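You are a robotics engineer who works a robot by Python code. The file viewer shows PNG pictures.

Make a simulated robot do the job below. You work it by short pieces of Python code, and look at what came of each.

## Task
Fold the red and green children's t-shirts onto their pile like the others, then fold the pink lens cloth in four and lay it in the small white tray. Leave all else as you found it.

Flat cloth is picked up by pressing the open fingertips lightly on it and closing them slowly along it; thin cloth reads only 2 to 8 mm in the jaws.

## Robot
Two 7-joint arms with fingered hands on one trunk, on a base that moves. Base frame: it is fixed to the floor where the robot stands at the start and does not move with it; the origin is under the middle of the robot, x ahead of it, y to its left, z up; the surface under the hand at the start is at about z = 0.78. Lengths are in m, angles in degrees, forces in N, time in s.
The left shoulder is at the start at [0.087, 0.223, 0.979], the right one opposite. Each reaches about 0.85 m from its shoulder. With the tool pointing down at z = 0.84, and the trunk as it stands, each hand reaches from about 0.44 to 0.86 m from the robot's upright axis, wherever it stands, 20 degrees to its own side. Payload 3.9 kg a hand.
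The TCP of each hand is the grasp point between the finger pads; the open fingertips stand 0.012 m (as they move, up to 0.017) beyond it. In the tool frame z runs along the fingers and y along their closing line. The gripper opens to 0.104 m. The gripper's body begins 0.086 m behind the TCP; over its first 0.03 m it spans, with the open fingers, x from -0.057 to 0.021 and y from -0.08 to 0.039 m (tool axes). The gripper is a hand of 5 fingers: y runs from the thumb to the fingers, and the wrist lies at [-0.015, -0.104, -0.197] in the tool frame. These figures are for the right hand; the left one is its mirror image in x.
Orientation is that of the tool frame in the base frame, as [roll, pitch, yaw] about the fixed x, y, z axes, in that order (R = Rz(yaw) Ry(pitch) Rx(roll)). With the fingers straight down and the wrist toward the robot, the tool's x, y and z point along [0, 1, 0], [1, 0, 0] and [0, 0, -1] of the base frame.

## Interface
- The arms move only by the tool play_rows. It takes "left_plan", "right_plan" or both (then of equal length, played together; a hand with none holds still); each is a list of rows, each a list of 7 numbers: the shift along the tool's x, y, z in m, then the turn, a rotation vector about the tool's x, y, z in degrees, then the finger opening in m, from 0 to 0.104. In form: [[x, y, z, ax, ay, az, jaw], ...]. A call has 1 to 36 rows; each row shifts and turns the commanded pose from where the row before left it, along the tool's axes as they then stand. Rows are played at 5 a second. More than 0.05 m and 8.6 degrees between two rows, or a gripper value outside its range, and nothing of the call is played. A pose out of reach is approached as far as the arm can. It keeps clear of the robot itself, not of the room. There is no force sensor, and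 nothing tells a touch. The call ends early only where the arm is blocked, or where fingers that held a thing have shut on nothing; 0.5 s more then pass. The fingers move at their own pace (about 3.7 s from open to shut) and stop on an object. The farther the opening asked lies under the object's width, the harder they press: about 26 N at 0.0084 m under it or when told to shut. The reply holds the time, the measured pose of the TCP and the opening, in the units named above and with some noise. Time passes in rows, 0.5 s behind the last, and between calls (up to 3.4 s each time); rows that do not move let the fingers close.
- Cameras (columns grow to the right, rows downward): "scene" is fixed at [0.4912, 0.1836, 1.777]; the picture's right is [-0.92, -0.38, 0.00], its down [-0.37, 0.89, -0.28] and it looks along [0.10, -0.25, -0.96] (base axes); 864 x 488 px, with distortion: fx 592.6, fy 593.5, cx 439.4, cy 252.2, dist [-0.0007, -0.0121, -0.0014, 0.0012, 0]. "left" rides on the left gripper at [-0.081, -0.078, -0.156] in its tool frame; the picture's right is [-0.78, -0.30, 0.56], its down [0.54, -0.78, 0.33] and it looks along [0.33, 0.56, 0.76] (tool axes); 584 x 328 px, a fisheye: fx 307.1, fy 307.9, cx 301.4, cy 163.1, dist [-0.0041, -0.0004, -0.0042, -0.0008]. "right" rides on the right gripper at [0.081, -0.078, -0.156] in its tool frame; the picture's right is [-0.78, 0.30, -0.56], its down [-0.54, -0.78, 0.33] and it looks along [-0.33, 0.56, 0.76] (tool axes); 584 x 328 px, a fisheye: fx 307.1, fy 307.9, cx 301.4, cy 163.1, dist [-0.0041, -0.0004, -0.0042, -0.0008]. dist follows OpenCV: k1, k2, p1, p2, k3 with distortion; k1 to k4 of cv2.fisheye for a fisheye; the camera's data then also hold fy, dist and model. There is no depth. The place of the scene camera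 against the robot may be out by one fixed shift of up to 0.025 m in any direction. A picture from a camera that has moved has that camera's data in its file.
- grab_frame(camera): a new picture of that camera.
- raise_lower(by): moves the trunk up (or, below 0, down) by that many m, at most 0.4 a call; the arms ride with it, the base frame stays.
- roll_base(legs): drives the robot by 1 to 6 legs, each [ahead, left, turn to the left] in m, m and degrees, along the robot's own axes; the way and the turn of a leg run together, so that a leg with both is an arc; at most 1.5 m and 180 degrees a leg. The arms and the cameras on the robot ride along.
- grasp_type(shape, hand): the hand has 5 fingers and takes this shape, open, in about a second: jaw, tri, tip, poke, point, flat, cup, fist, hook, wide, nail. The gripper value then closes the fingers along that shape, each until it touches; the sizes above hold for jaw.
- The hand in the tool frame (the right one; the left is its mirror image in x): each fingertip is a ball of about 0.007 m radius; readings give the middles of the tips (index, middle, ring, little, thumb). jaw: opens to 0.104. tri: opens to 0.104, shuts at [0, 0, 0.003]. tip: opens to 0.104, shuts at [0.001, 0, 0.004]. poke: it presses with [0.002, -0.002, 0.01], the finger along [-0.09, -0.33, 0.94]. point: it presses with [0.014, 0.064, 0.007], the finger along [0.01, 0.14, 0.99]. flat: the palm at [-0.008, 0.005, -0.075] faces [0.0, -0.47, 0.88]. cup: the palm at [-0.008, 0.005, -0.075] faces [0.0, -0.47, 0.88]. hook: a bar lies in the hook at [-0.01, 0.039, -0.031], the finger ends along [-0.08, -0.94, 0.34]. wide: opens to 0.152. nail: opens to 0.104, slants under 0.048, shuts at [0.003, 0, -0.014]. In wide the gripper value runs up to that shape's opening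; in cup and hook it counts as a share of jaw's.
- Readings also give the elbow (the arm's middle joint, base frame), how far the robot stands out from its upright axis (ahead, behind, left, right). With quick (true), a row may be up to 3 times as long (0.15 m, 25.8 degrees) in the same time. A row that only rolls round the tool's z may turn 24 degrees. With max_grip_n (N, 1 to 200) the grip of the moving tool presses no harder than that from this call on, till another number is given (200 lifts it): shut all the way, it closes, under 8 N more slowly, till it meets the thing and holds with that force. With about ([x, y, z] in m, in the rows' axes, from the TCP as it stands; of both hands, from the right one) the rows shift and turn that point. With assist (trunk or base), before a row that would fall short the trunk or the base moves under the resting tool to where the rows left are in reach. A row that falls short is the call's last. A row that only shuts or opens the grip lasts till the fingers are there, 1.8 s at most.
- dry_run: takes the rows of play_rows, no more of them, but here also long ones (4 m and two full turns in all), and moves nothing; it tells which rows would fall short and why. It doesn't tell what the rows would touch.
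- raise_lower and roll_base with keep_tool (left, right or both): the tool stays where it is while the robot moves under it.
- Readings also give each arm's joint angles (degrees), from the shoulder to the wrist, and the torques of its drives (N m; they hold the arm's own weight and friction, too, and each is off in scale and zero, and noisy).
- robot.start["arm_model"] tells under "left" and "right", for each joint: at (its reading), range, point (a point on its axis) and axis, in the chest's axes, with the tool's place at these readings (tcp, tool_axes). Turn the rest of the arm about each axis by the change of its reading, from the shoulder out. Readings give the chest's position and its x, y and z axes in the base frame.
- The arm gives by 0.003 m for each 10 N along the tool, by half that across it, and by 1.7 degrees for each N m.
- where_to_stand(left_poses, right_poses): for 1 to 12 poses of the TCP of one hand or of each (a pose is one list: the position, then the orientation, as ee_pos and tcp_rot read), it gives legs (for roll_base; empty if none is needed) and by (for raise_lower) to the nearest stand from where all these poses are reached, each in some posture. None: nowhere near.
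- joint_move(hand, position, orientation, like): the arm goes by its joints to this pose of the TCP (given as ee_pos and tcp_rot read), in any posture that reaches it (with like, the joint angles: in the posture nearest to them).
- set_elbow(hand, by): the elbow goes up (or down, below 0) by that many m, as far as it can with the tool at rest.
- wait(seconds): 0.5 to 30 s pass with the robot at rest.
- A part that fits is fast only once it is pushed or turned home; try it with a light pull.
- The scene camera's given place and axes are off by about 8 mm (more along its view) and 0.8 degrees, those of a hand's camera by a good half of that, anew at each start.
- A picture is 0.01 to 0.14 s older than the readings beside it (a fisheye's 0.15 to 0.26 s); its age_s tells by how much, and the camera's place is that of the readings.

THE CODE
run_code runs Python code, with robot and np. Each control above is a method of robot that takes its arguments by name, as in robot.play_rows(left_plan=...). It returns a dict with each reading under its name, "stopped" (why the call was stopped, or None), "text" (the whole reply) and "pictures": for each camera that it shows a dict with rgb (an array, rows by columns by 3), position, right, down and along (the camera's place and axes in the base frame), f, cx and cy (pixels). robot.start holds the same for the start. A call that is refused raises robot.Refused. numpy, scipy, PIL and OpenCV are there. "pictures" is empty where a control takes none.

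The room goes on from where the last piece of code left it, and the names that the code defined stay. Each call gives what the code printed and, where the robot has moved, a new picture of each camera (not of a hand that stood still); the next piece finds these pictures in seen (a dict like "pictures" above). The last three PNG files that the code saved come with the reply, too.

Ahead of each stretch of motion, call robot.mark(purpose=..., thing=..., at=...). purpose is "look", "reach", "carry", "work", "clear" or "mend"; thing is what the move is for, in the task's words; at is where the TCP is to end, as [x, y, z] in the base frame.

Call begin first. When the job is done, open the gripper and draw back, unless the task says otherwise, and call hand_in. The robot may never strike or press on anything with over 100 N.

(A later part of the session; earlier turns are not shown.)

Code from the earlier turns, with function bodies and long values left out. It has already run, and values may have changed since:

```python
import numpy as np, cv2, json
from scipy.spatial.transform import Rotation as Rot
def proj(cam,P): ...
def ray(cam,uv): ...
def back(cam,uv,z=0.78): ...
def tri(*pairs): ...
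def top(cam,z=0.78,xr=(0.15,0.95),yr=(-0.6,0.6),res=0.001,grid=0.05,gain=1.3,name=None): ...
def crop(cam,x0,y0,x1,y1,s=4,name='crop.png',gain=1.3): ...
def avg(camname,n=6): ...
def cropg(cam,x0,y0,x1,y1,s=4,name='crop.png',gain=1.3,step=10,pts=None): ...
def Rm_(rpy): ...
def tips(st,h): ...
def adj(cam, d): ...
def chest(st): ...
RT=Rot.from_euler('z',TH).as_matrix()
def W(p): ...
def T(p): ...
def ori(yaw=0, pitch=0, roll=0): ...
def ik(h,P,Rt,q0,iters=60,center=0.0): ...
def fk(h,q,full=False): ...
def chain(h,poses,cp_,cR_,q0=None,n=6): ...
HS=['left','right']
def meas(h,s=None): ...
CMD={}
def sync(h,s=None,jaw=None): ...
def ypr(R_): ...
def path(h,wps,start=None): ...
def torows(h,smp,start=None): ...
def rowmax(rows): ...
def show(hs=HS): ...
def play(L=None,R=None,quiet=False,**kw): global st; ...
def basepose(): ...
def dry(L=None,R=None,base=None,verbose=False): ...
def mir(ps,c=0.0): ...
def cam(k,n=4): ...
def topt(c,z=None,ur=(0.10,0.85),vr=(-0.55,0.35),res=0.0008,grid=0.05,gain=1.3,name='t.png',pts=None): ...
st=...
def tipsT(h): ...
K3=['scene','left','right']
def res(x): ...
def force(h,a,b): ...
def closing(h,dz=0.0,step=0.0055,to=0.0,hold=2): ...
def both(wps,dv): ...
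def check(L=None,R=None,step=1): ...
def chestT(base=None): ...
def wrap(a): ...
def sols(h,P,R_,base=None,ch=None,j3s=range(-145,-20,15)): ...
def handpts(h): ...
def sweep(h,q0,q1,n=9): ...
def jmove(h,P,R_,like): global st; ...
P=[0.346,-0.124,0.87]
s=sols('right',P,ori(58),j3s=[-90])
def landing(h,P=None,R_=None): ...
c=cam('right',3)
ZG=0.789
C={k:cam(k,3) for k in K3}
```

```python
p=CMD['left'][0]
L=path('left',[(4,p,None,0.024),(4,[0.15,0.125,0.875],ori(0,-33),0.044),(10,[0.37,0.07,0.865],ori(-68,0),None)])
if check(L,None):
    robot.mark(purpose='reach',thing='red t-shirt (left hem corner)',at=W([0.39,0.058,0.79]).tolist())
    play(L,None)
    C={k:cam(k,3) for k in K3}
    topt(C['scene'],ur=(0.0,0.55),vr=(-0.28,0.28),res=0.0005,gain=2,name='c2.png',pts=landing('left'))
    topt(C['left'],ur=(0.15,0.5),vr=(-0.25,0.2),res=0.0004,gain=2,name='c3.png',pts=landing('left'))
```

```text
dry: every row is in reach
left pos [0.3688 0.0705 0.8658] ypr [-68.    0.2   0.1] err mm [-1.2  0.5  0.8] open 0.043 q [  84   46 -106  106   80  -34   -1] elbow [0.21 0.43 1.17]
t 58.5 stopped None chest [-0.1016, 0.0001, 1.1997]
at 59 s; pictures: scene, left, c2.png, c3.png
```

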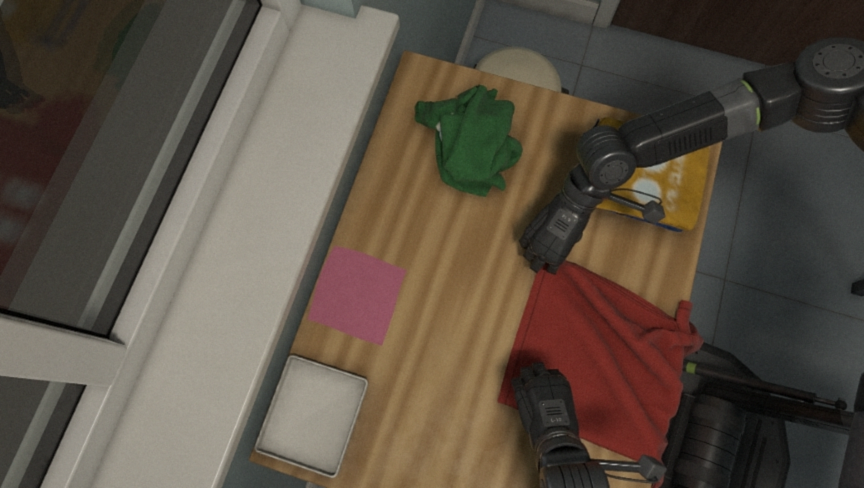

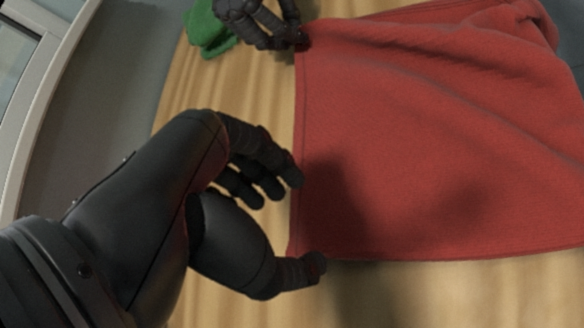

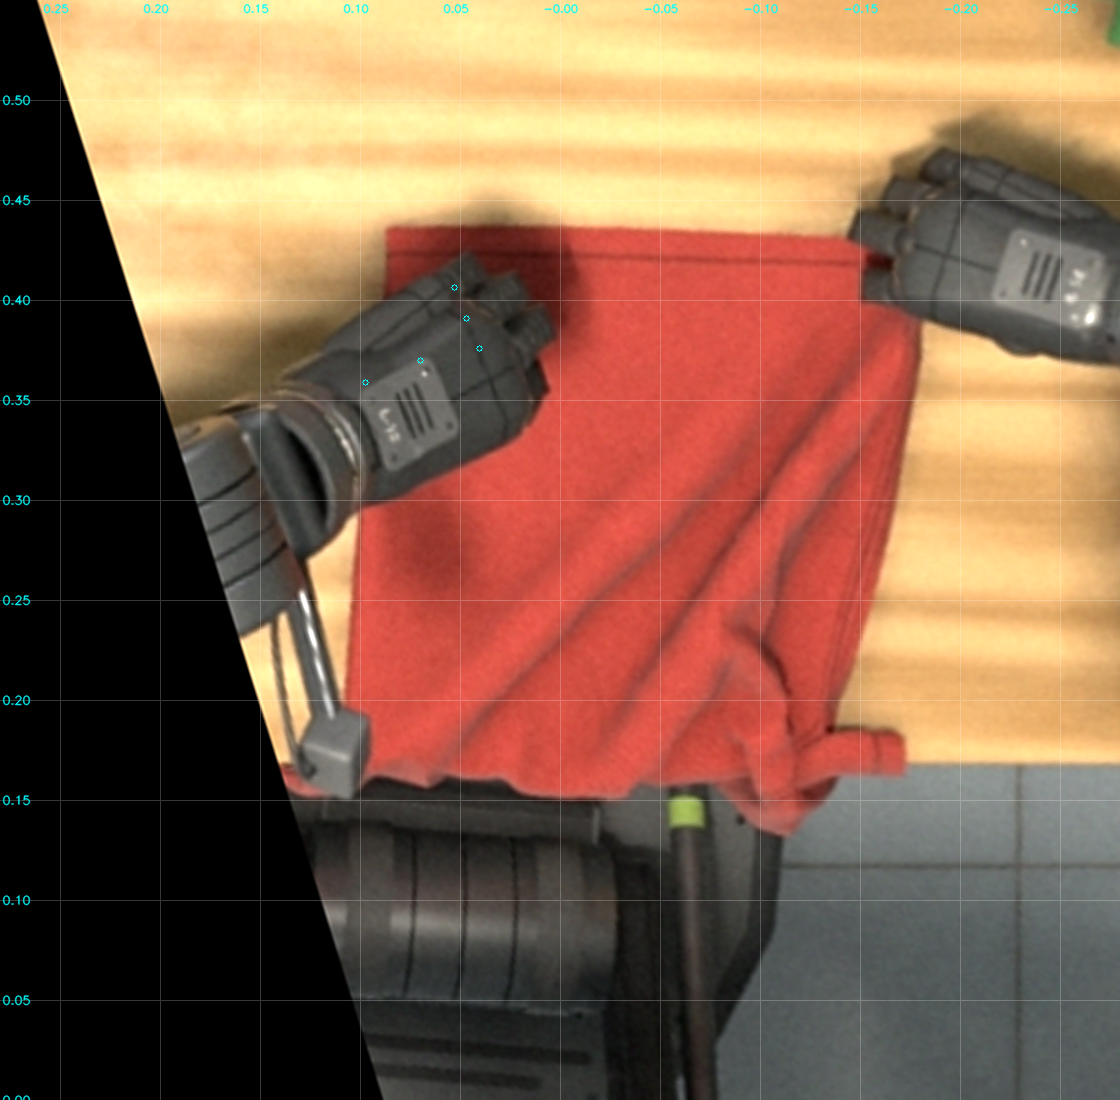

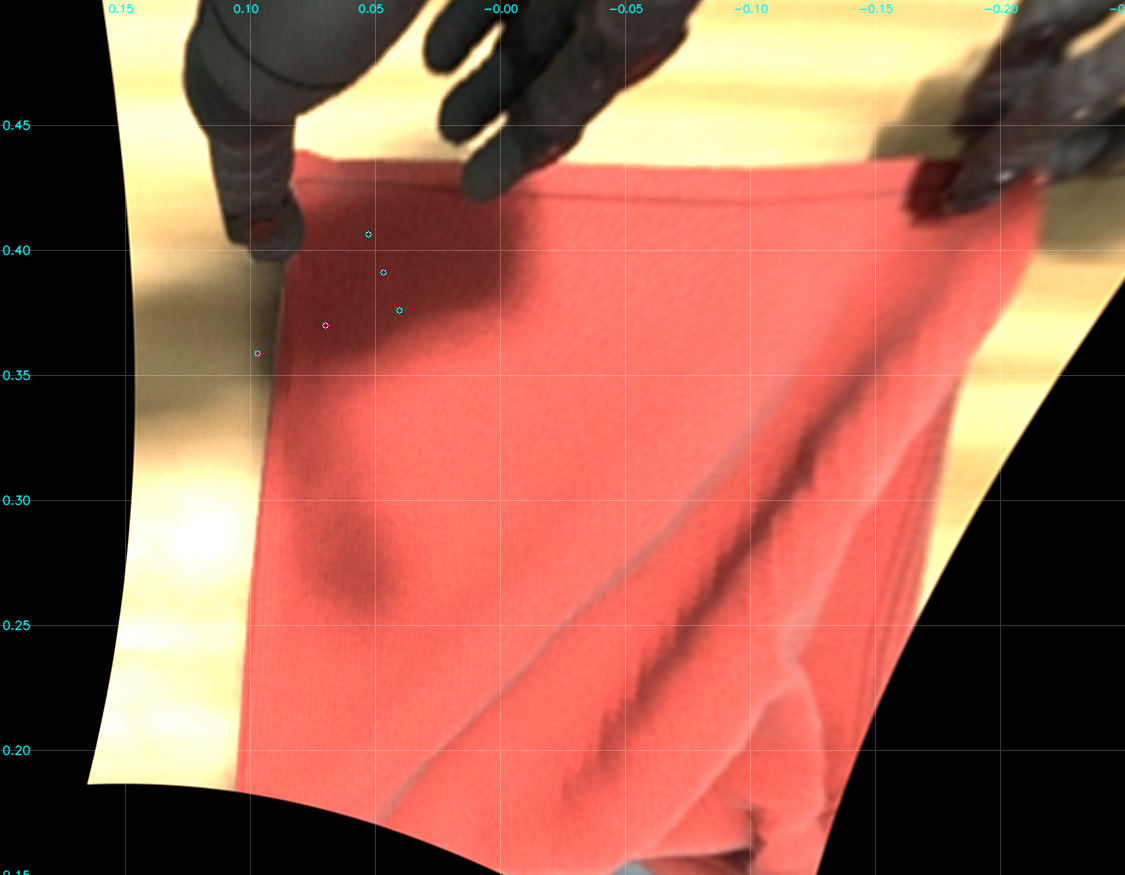

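```python
robot.mark(purpose='reach',thing='red t-shirt (left hem corner)',at=W([0.412,0.051,ZG]).tolist())
play(path('left',[(4,[0.411,0.051,0.81],ori(-75),None),(3,[0.412,0.051,ZG],None,None)]),None)
robot.mark(purpose='work',thing='red t-shirt (pinch and straighten the hem)',at=W([0.43,0.12,0.815]).tolist())
play(closing('left',0.001),None)
print(st['left_fingertips'])
C={k:cam(k,3) for k in K3}
cropg(C['left'],180,100,420,328,4,'c2.png',2.0);
```

```text
left pos [0.4111 0.0507 0.7932] ypr [-74.8   0.2   0. ] err mm [-0.9 -0.3  4.2] open 0.0433 q [  75   36 -104   85   97  -32  -30] elbow [0.24 0.38 1.12]
t 60.4 stopped None chest [-0.1023, -0.0002, 1.1988]
left pos [0.4102 0.0508 0.7933] ypr [-74.9   0.2  -0.1] err mm [-1.8 -0.2  3.3] open 0.0055 q [  75   36 -104   85   97  -32  -30] elbow [0.24 0.38 1.12]
t 63.1 stopped None chest [-0.1022, -0.0002, 1.1988]
[[-0.0054, 0.0112, 0.0048], [0.0123, 0.008, 0.0037], [0.0276, 0.0055, 0.0013], [0.043, 0.0071, -0.0125], [-0.0023, -0.0032, -0.0002]]
at 63 s; pictures: scene, left, c2.png
```

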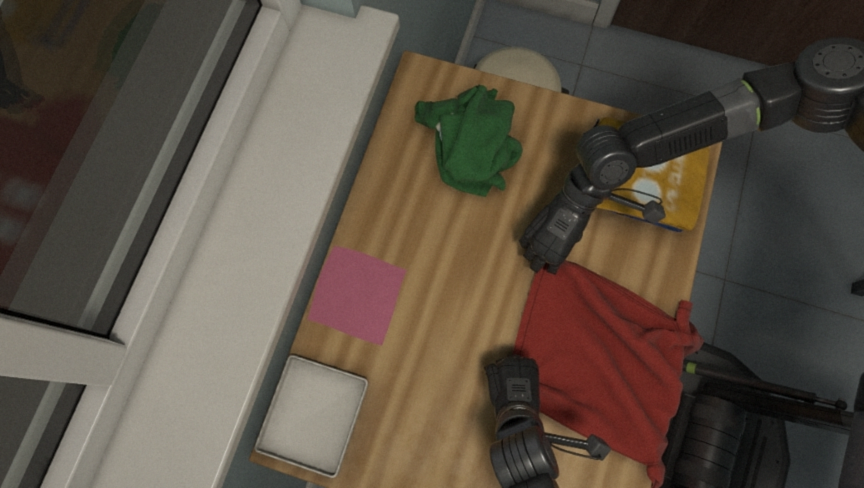

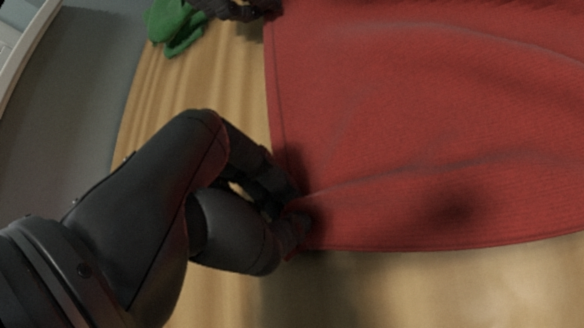

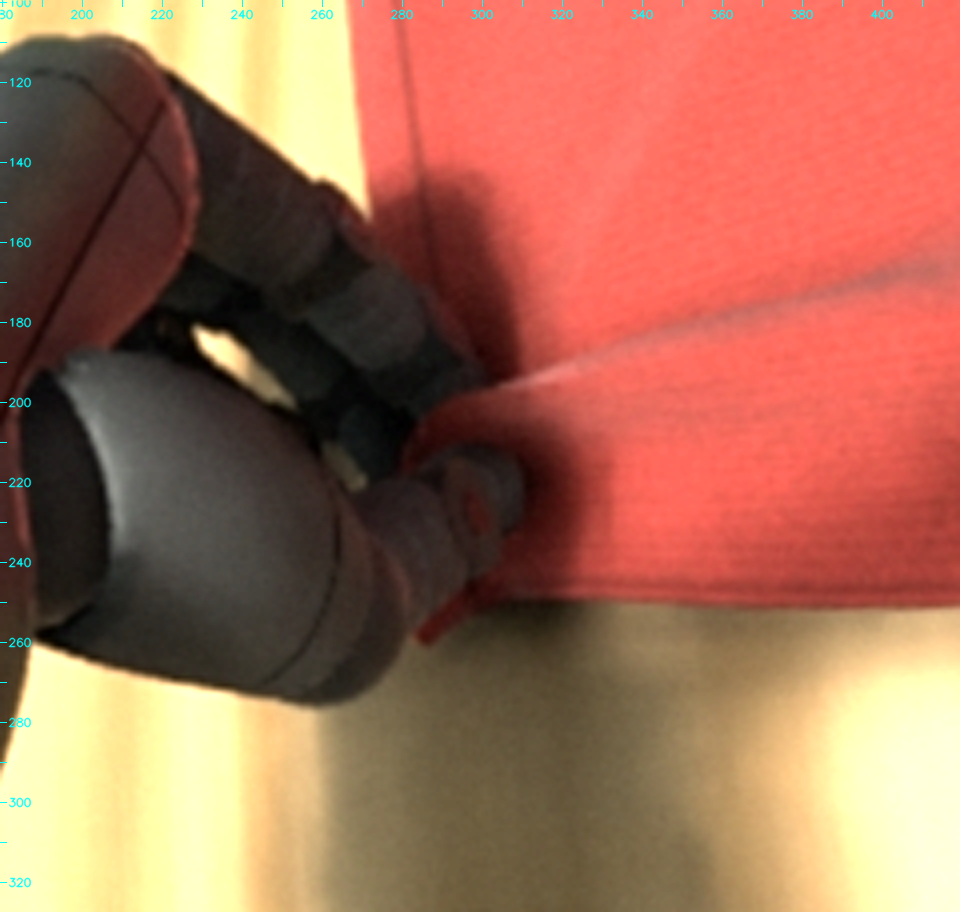

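```python
L=path('left',[(2,[0.413,0.057,0.812],None,None),(7,[0.50,0.097,0.82],ori(-75),None)])
R=path('right',[(2,[0.416,-0.165,0.815],None,None),(7,[0.50,-0.127,0.82],ori(75),None)])
if check(L,R):
    robot.mark(purpose='work',thing='red t-shirt (draw it flat onto the table)',at=W([0.60,0.097,0.82]).tolist())
    play(L,R)
    st=robot.roll_base(legs=[[0.10,0.009,0]]); print(st['robot x, y, heading'],st['stopped'])
    for h in HS: sync(h)
    show()
    C={k:cam(k,3) for k in K3}
    topt(C['scene'],ur=(0.1,0.7),vr=(-0.33,0.3),res=0.0006,gain=2,name='c2.png')
```

```text
dry: every row is in reach
left pos [0.4992 0.0976 0.8204] ypr [-74.9  -0.    0.1] err mm [-0.8  0.6  0.4] open 0.0047 q [ 74  32 -93  63 112 -46 -54] elbow [0.24 0.36 1.11]
right pos [ 0.4999 -0.1261  0.8192] ypr [75.  -0.   0.1] err mm [-0.1  0.9 -0.8] open 0.0044 q [ 70  18 -79  46 106 -59 -66] elbow [ 0.21 -0.33  1.09]
t 65.7 stopped None chest [-0.1004, 0.0006, 1.1993]
[0.0228, 0.0122, -0.0] None
left pos [0.6014 0.0983 0.82  ] ypr [-74.9  -0.    0.1] err mm [0. 0. 0.] open 0.0047 q [ 74  32 -93  63 112 -46 -54] elbow [0.34 0.36 1.11]
right pos [ 0.6029 -0.1265  0.8186] ypr [74.9 -0.1  0.2] err mm [0. 0. 0.] open 0.0044 q [ 70  18 -79  46 106 -59 -66] elbow [ 0.31 -0.32  1.09]
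t 67.5 stopped None chest [0.002, 0.0097, 1.1993]
at 68 s; pictures: scene, right, left, c2.png
```

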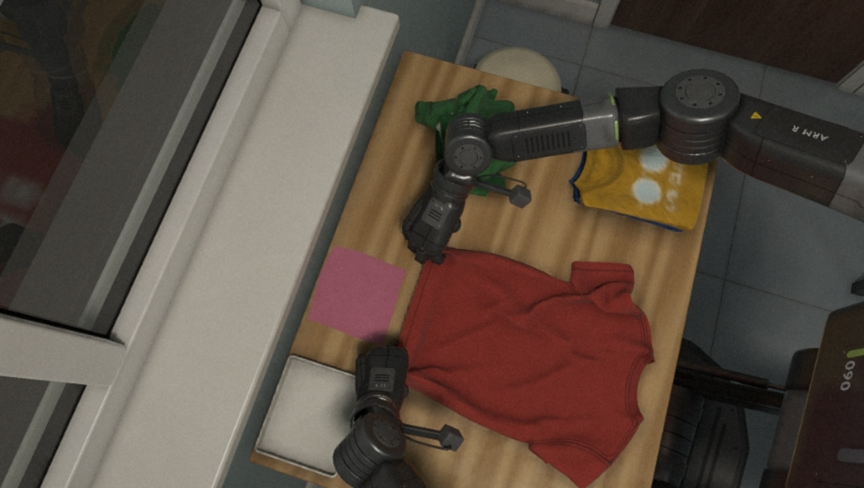

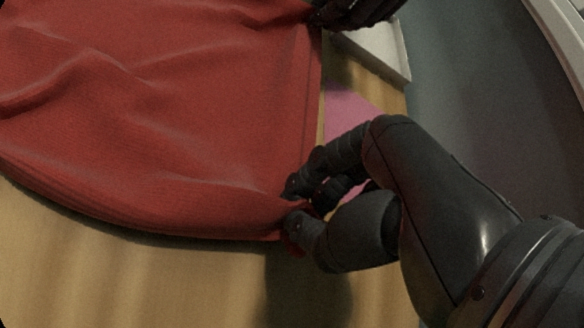

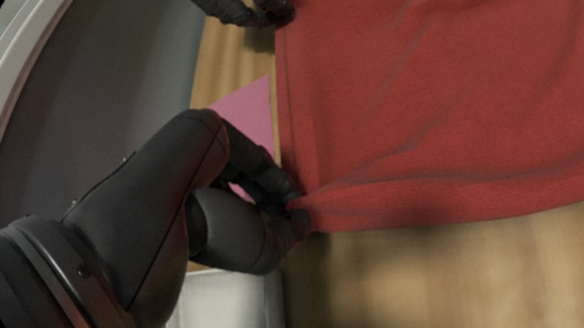

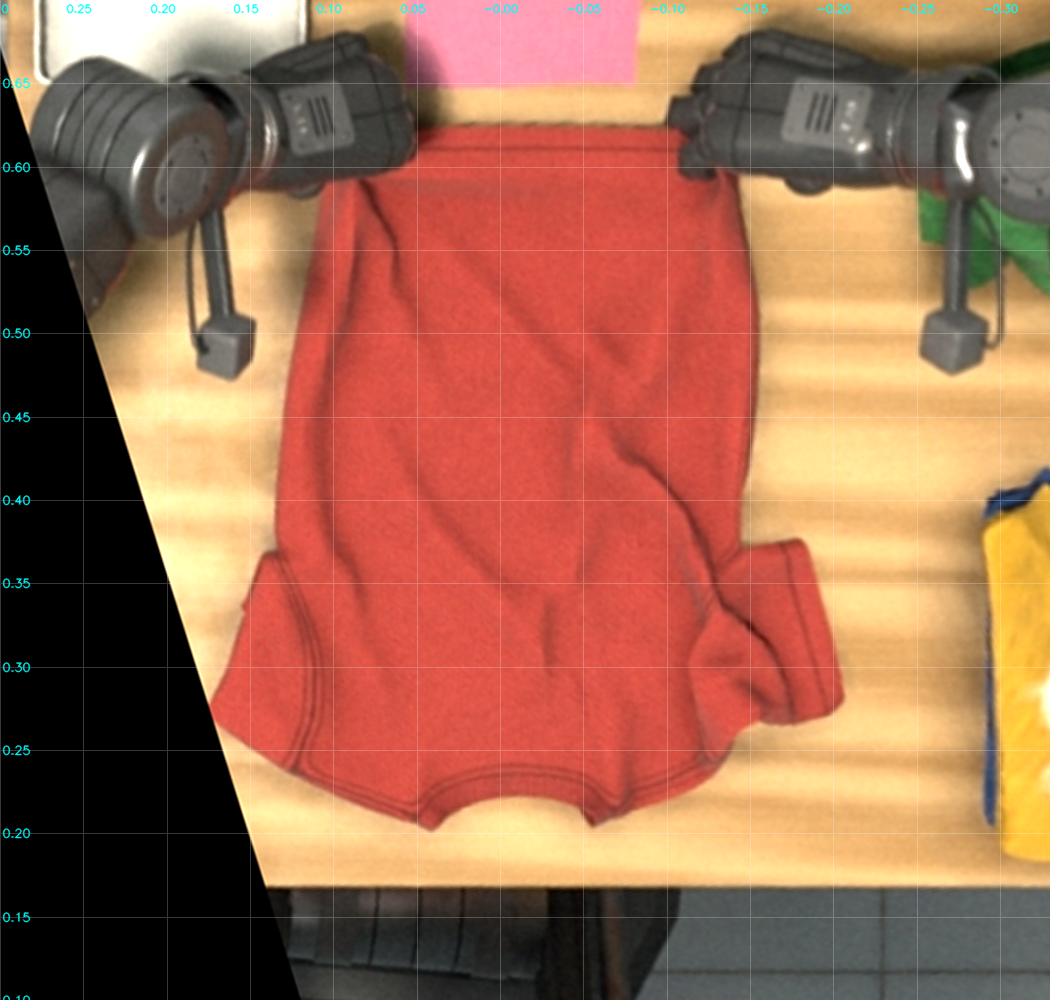

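```python
for h in HS: CMD[h][2]=0.0
L=path('left',[(4,[0.601,0.098,0.791],None,0.0),(9,[0.601,0.120,0.791],None,0.046),(2,[0.60,0.124,0.812],None,0.046)])
R=path('right',[(4,[0.602,-0.126,0.791],None,0.0),(9,[0.602,-0.148,0.791],None,0.046),(2,[0.60,-0.152,0.812],None,0.046)])
if check(L,R):
    robot.mark(purpose='work',thing='red t-shirt (smooth the hem corners)',at=W([0.60,0.124,0.812]).tolist())
    play(L,R)
    C={k:cam(k,3) for k in K3}
    topt(C['scene'],ur=(0.1,0.7),vr=(-0.33,0.3),res=0.0006,gain=2,name='c1.png')
    topt(C['left'],ur=(0.45,0.7),vr=(-0.1,0.25),res=0.0004,gain=2,name='c2.png',pts=landing('left'))
    topt(C['right'],ur=(0.45,0.7),vr=(-0.27,0.08),res=0.0004,gain=2,name='c3.png',pts=landing('right'))
```

```text
dry: every row is in reach
left pos [0.5992 0.1241 0.8125] ypr [-74.9  -0.1   0.2] err mm [-0.8  0.1  0.5] open 0.0478 q [ 72  35 -90  63 112 -47 -57] elbow [0.33 0.38 1.11]
right pos [ 0.5991 -0.1519  0.8124] ypr [74.9 -0.1  0.1] err mm [-0.9  0.1  0.4] open 0.0433 q [ 68  20 -77  45 106 -60 -68] elbow [ 0.3  -0.34  1.08]
t 71.8 stopped None chest [0.0005, 0.0095, 1.1993]
at 72 s; pictures: scene, right, left, c1.png, c2.png, c3.png
```

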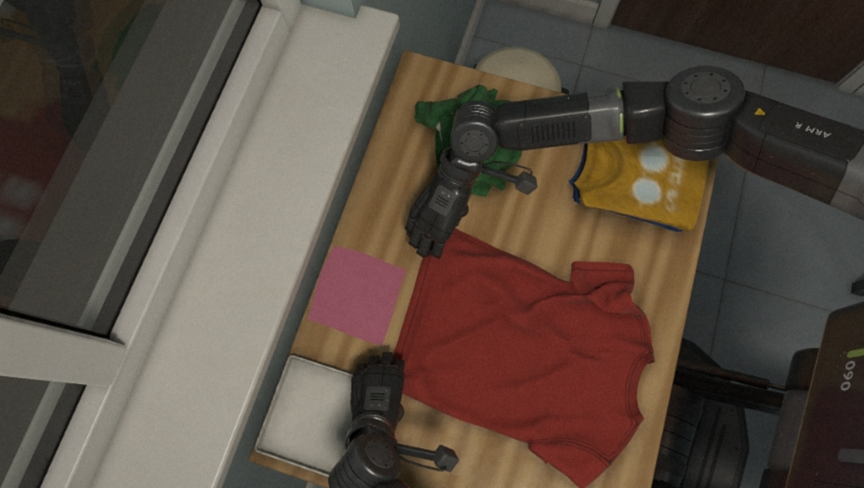

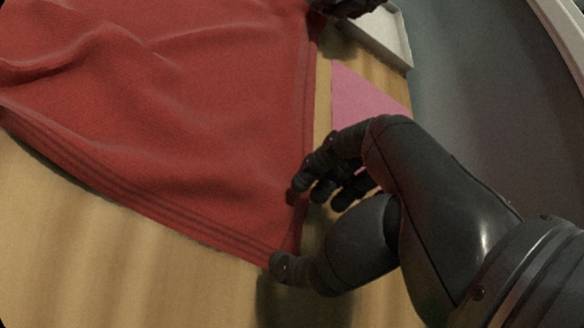

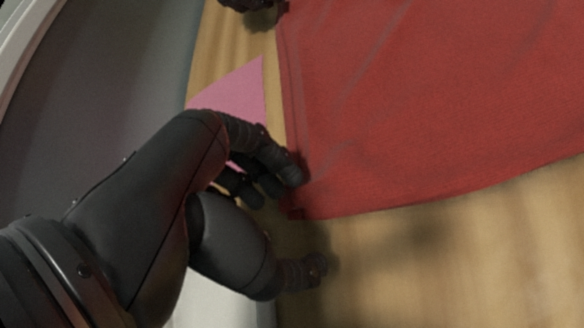

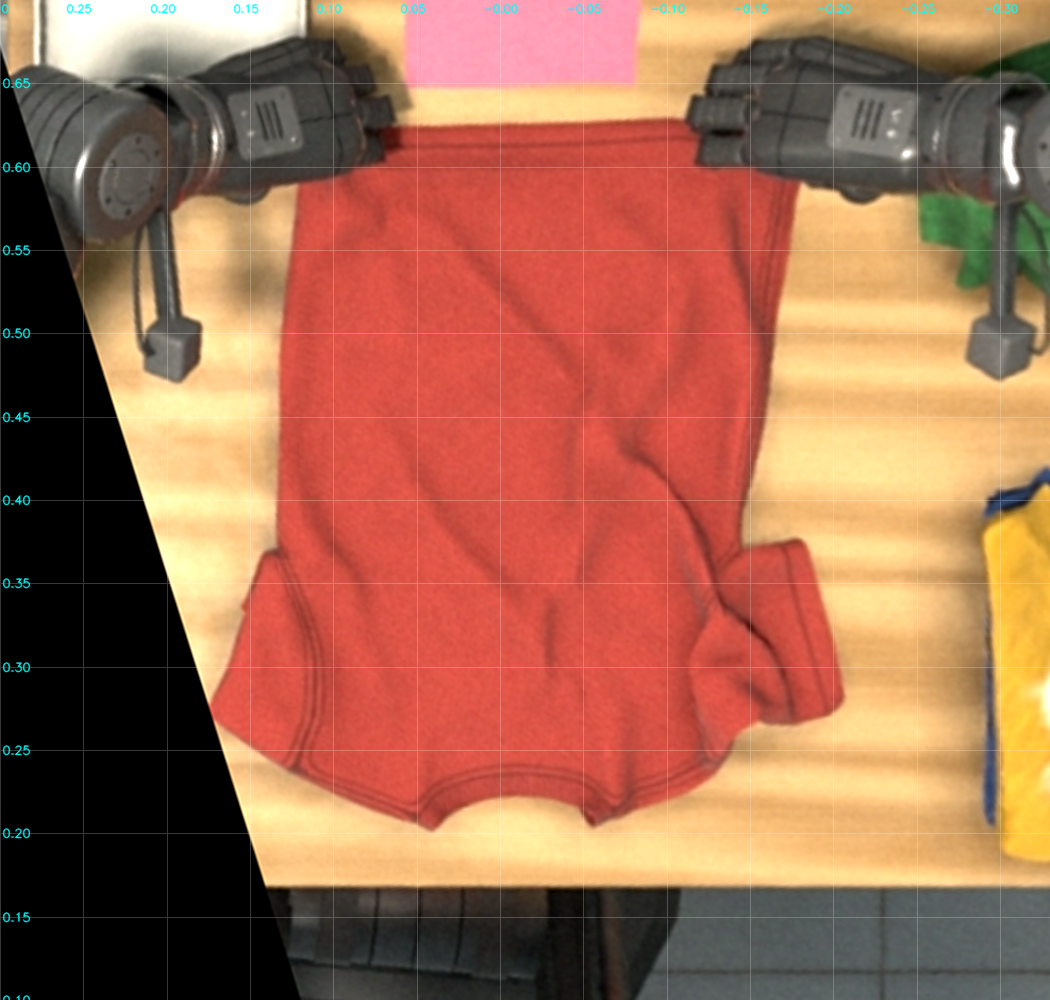

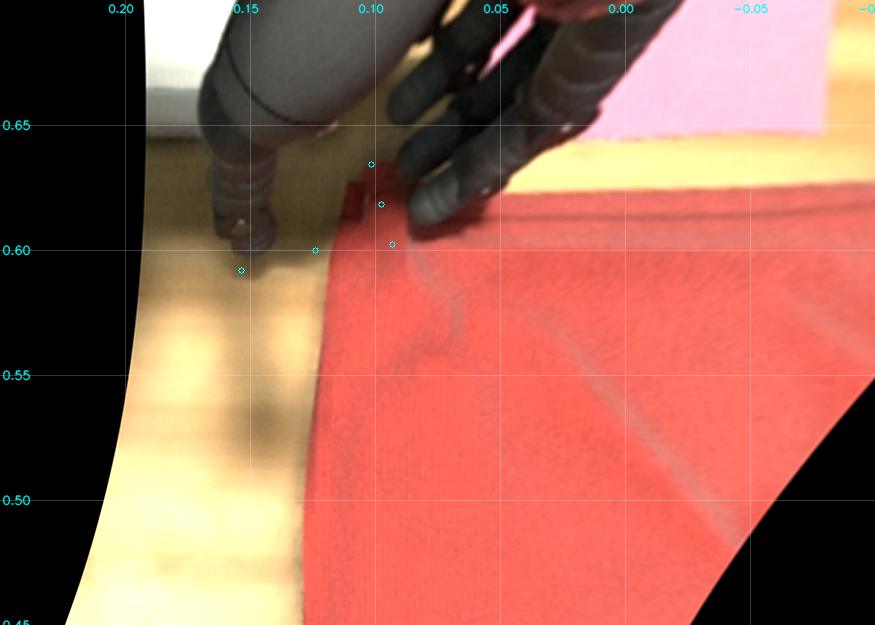

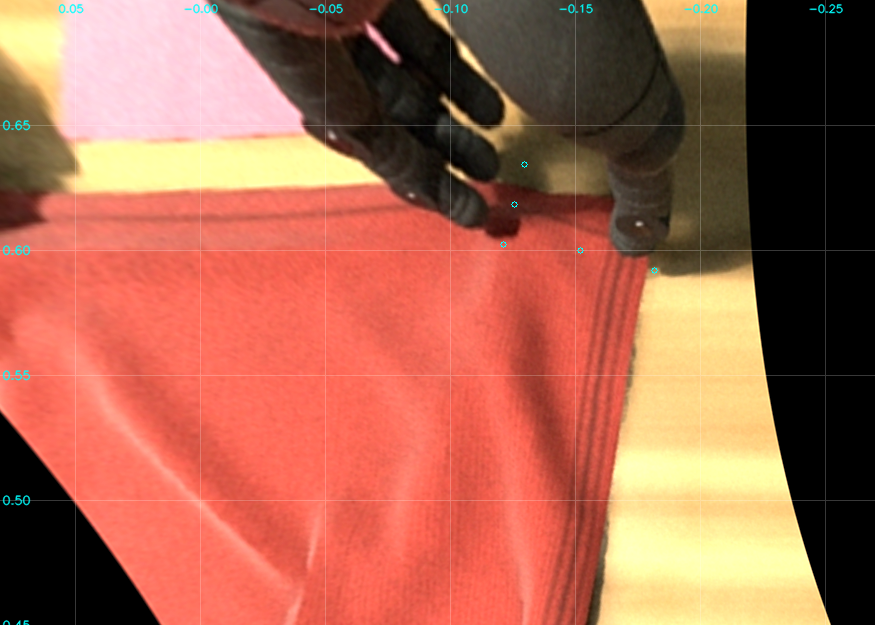

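```python
cropg(C['left'],240,120,440,280,6,'c1.png',2.6);cropg(C['right'],240,0,400,80,6,'c2.png',2.6)
cropg(C['scene'],490,230,680,488,4,'c3.png',2.0);
```

```text
at 72 s; pictures: c1.png, c2.png, c3.png
```

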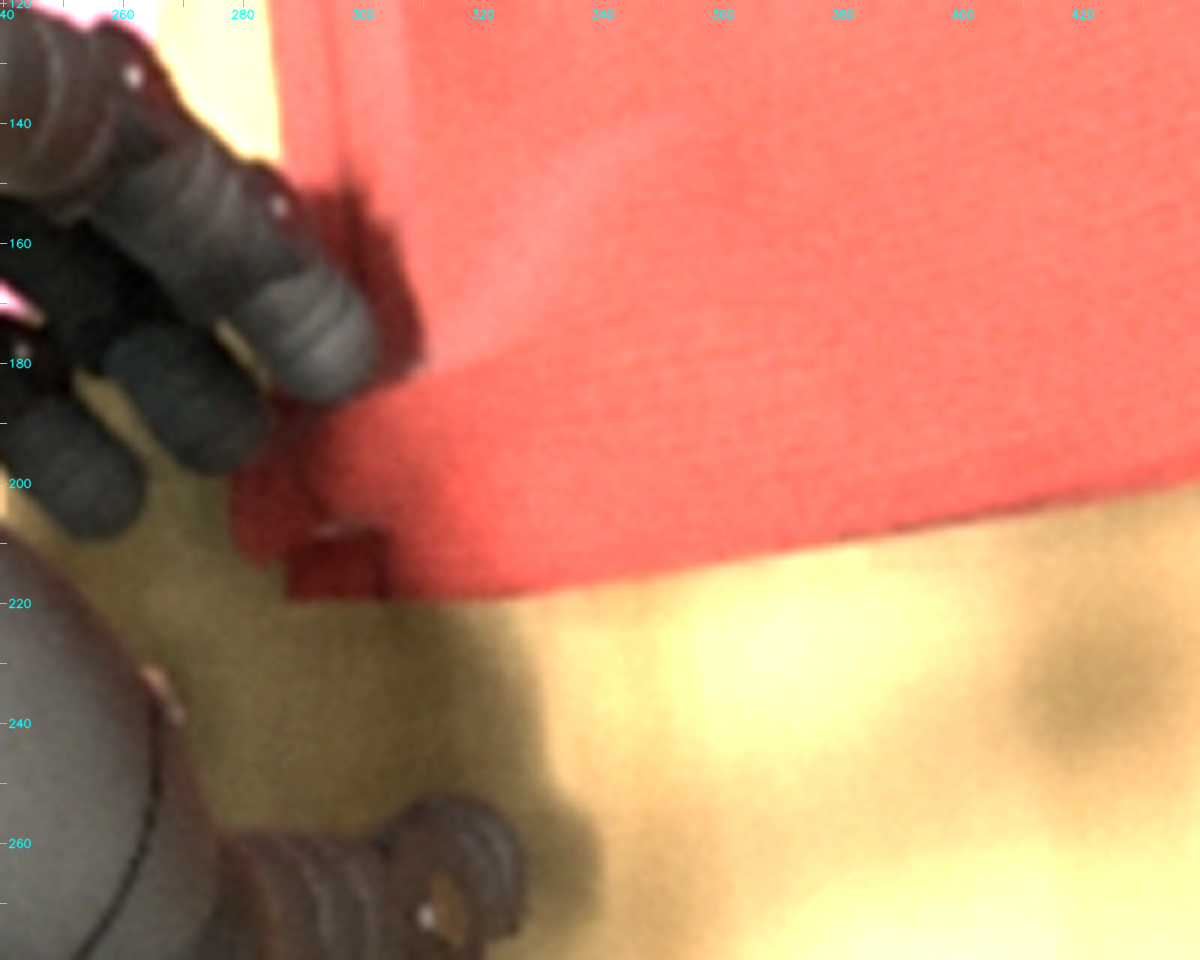

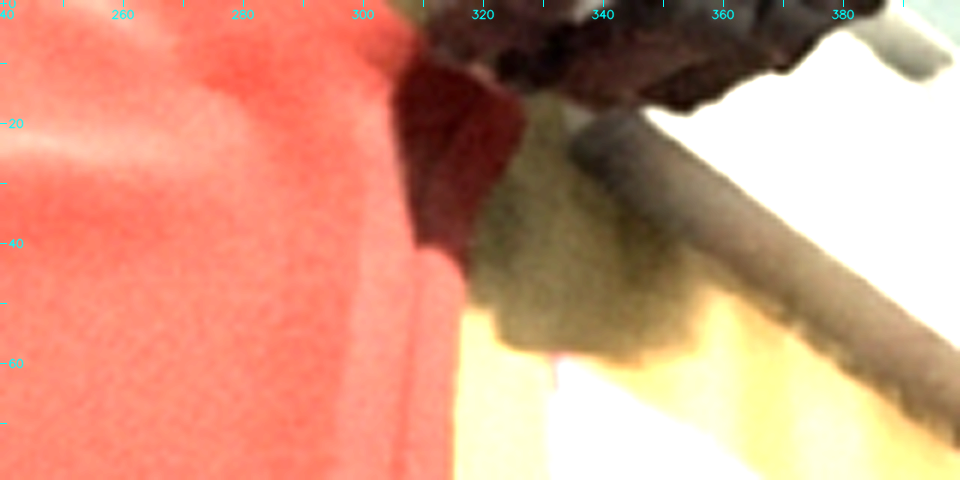

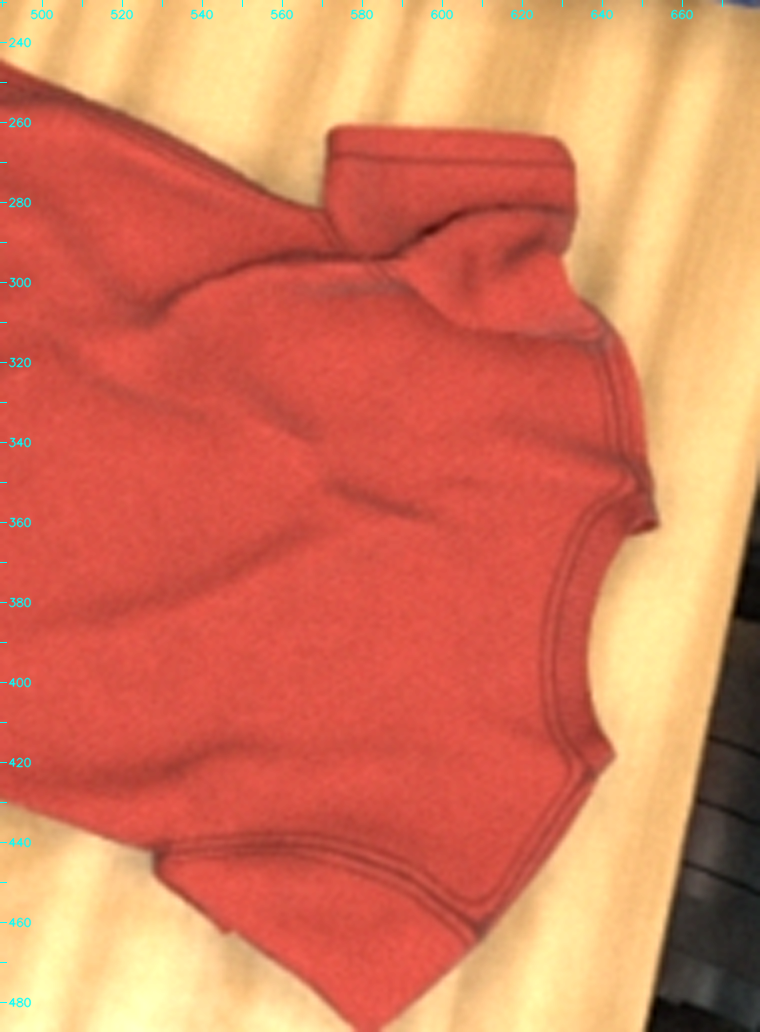

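```python
L=path('left',[(3,[0.565,0.11,0.85],ori(-72),0.04),(11,[0.33,-0.15,0.86],ori(-72),0.036),(4,[0.303,-0.181,0.815],ori(-75),0.036)])
R=path('right',[(8,[0.60,-0.162,0.812],ori(78),0.032)])
if check(L,R):
    robot.mark(purpose='reach',thing='red t-shirt (right cuff and hem corner)',at=W([0.303,-0.181,0.79]).tolist())
    play(L,R)
    C={k:cam(k,3) for k in K3}
    topt(C['scene'],ur=(0.1,0.7),vr=(-0.33,0.3),res=0.0006,gain=2,name='c1.png')
    topt(C['left'],ur=(0.18,0.43),vr=(-0.33,0.02),res=0.0004,gain=2,name='c2.png',pts=landing('left'))
    topt(C['right'],ur=(0.45,0.7),vr=(-0.27,0.08),res=0.0004,gain=2,name='c3.png',pts=landing('right'))
```

```text
dry: every row is in reach
left pos [ 0.3027 -0.181   0.8153] ypr [-74.7  -0.1   0.1] err mm [-0.3  0.   0.3] open 0.0382 q [  69    5 -104  103   40  -51   44] elbow [0.36 0.21 1.07]
right pos [ 0.598  -0.1623  0.8133] ypr [77.9 -0.   0.1] err mm [-2.  -0.3  1.3] open 0.033 q [ 68  20 -76  42 107 -64 -74] elbow [ 0.3  -0.33  1.08]
t 76.6 stopped None chest [-0.0003, 0.0079, 1.1993]
at 77 s; pictures: scene, right, left, c1.png, c2.png, c3.png
```

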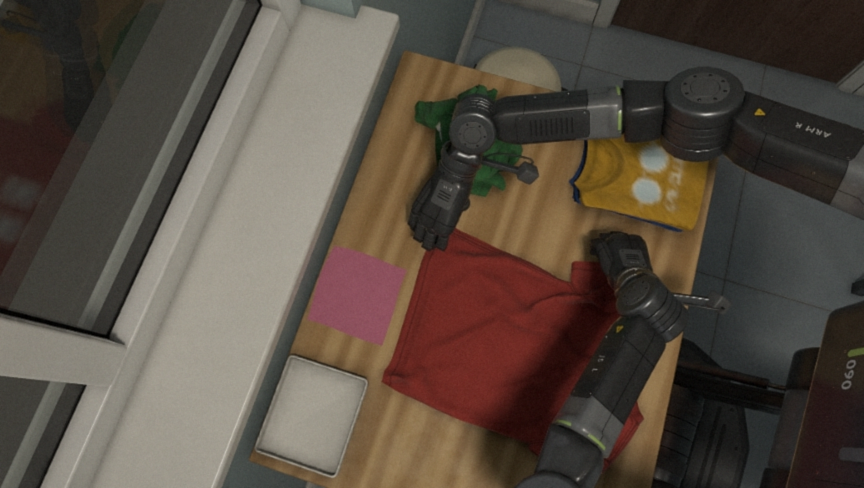

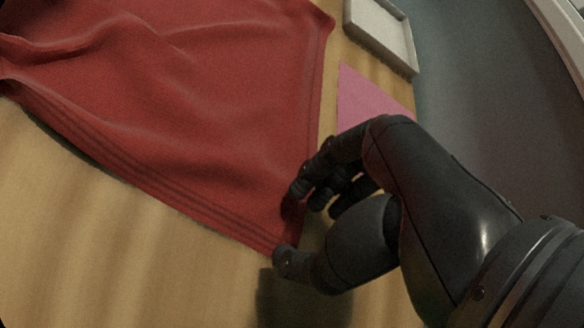

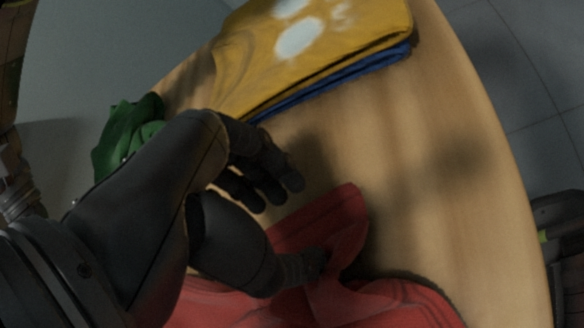

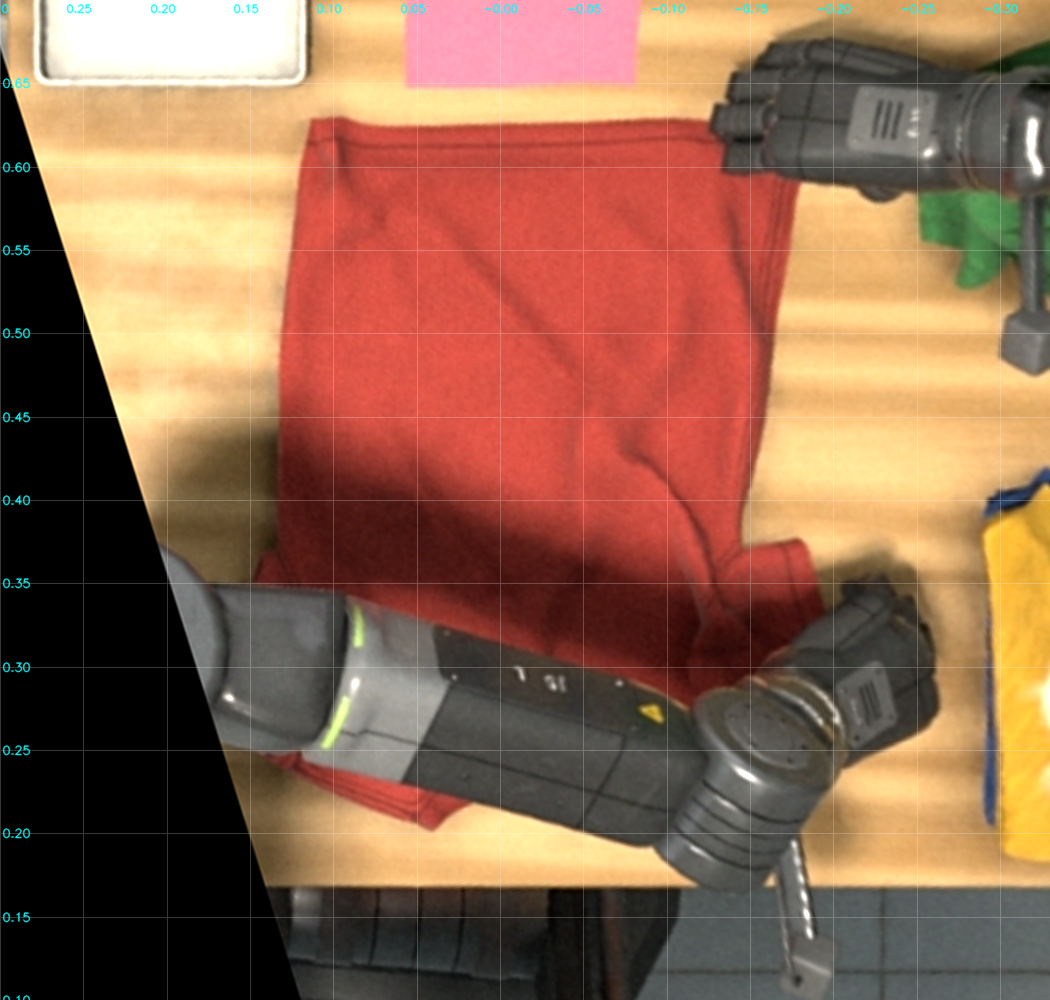

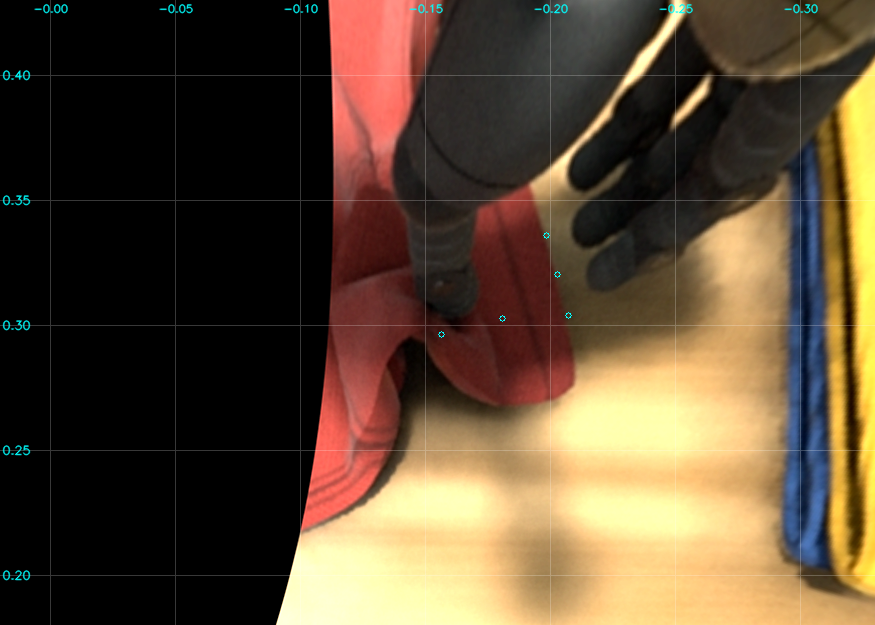

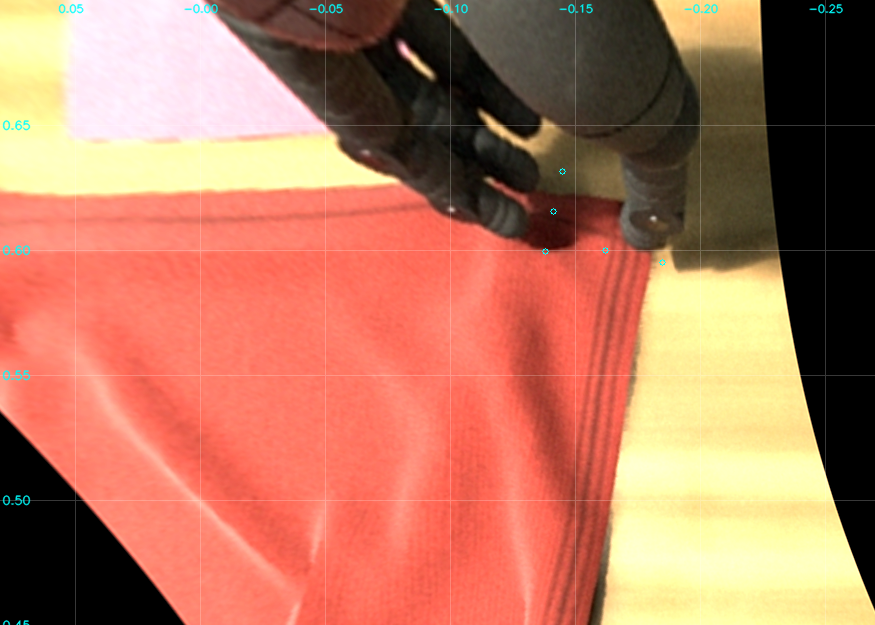

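```python
robot.mark(purpose='work',thing='red t-shirt (pinch cuff and hem corner)',at=W([0.311,-0.183,ZG]).tolist())
play(path('left',[(4,[0.311,-0.183,ZG],None,None)]),path('right',[(4,[0.601,-0.162,ZG],None,None)]))
play(closing('left',0.001),closing('right',0.001))
for h in HS: print(st[h+'_fingertips'])
C={k:cam(k,3) for k in K3}
cropg(C['right'],180,100,420,328,4,'c1.png',2.0);cropg(C['left'],180,100,420,328,4,'c2.png',2.5);
```

```text
left pos [ 0.3092 -0.1836  0.7923] ypr [-74.8  -0.2   0.1] err mm [-1.8 -0.6  3.3] open 0.0385 q [  67    5 -105   99   39  -48   42] elbow [0.35 0.21 1.06]
right pos [ 0.5997 -0.1614  0.793 ] ypr [77.9  0.3  0. ] err mm [-1.3  0.6  4. ] open 0.0334 q [ 67  17 -74  36 107 -63 -78] elbow [ 0.3  -0.32  1.07]
t 77.9 stopped None chest [-0.0018, 0.0084, 1.1994]
left pos [ 0.3101 -0.1841  0.792 ] ypr [-74.8   0.2   0.1] err mm [-0.9 -1.1  2. ] open 0.0064 q [  67    5 -105   99   39  -48   42] elbow [0.35 0.21 1.06]
right pos [ 0.5997 -0.162   0.7924] ypr [77.9 -0.  -0.2] err mm [-1.3  0.   2.4] open 0.0031 q [ 67  17 -75  37 107 -63 -78] elbow [ 0.3  -0.32  1.07]
t 81.1 stopped None chest [-0.001, 0.0082, 1.1993]
[[-0.0061, 0.0121, 0.0035], [0.0108, 0.011, 0.0031], [0.028, 0.0054, 0.0012], [0.0429, 0.0086, -0.0122], [-0.0026, -0.0029, -0.0001]]
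[[0.0033, 0.0072, 0.0027], [-0.0119, 0.0068, 0.0028], [-0.0273, 0.0033, -0.0002], [-0.0425, 0.0055, -0.0121], [-0.0019, 0.0013, -0.0015]]
at 83 s; pictures: scene, right, left, c1.png, c2.png
```

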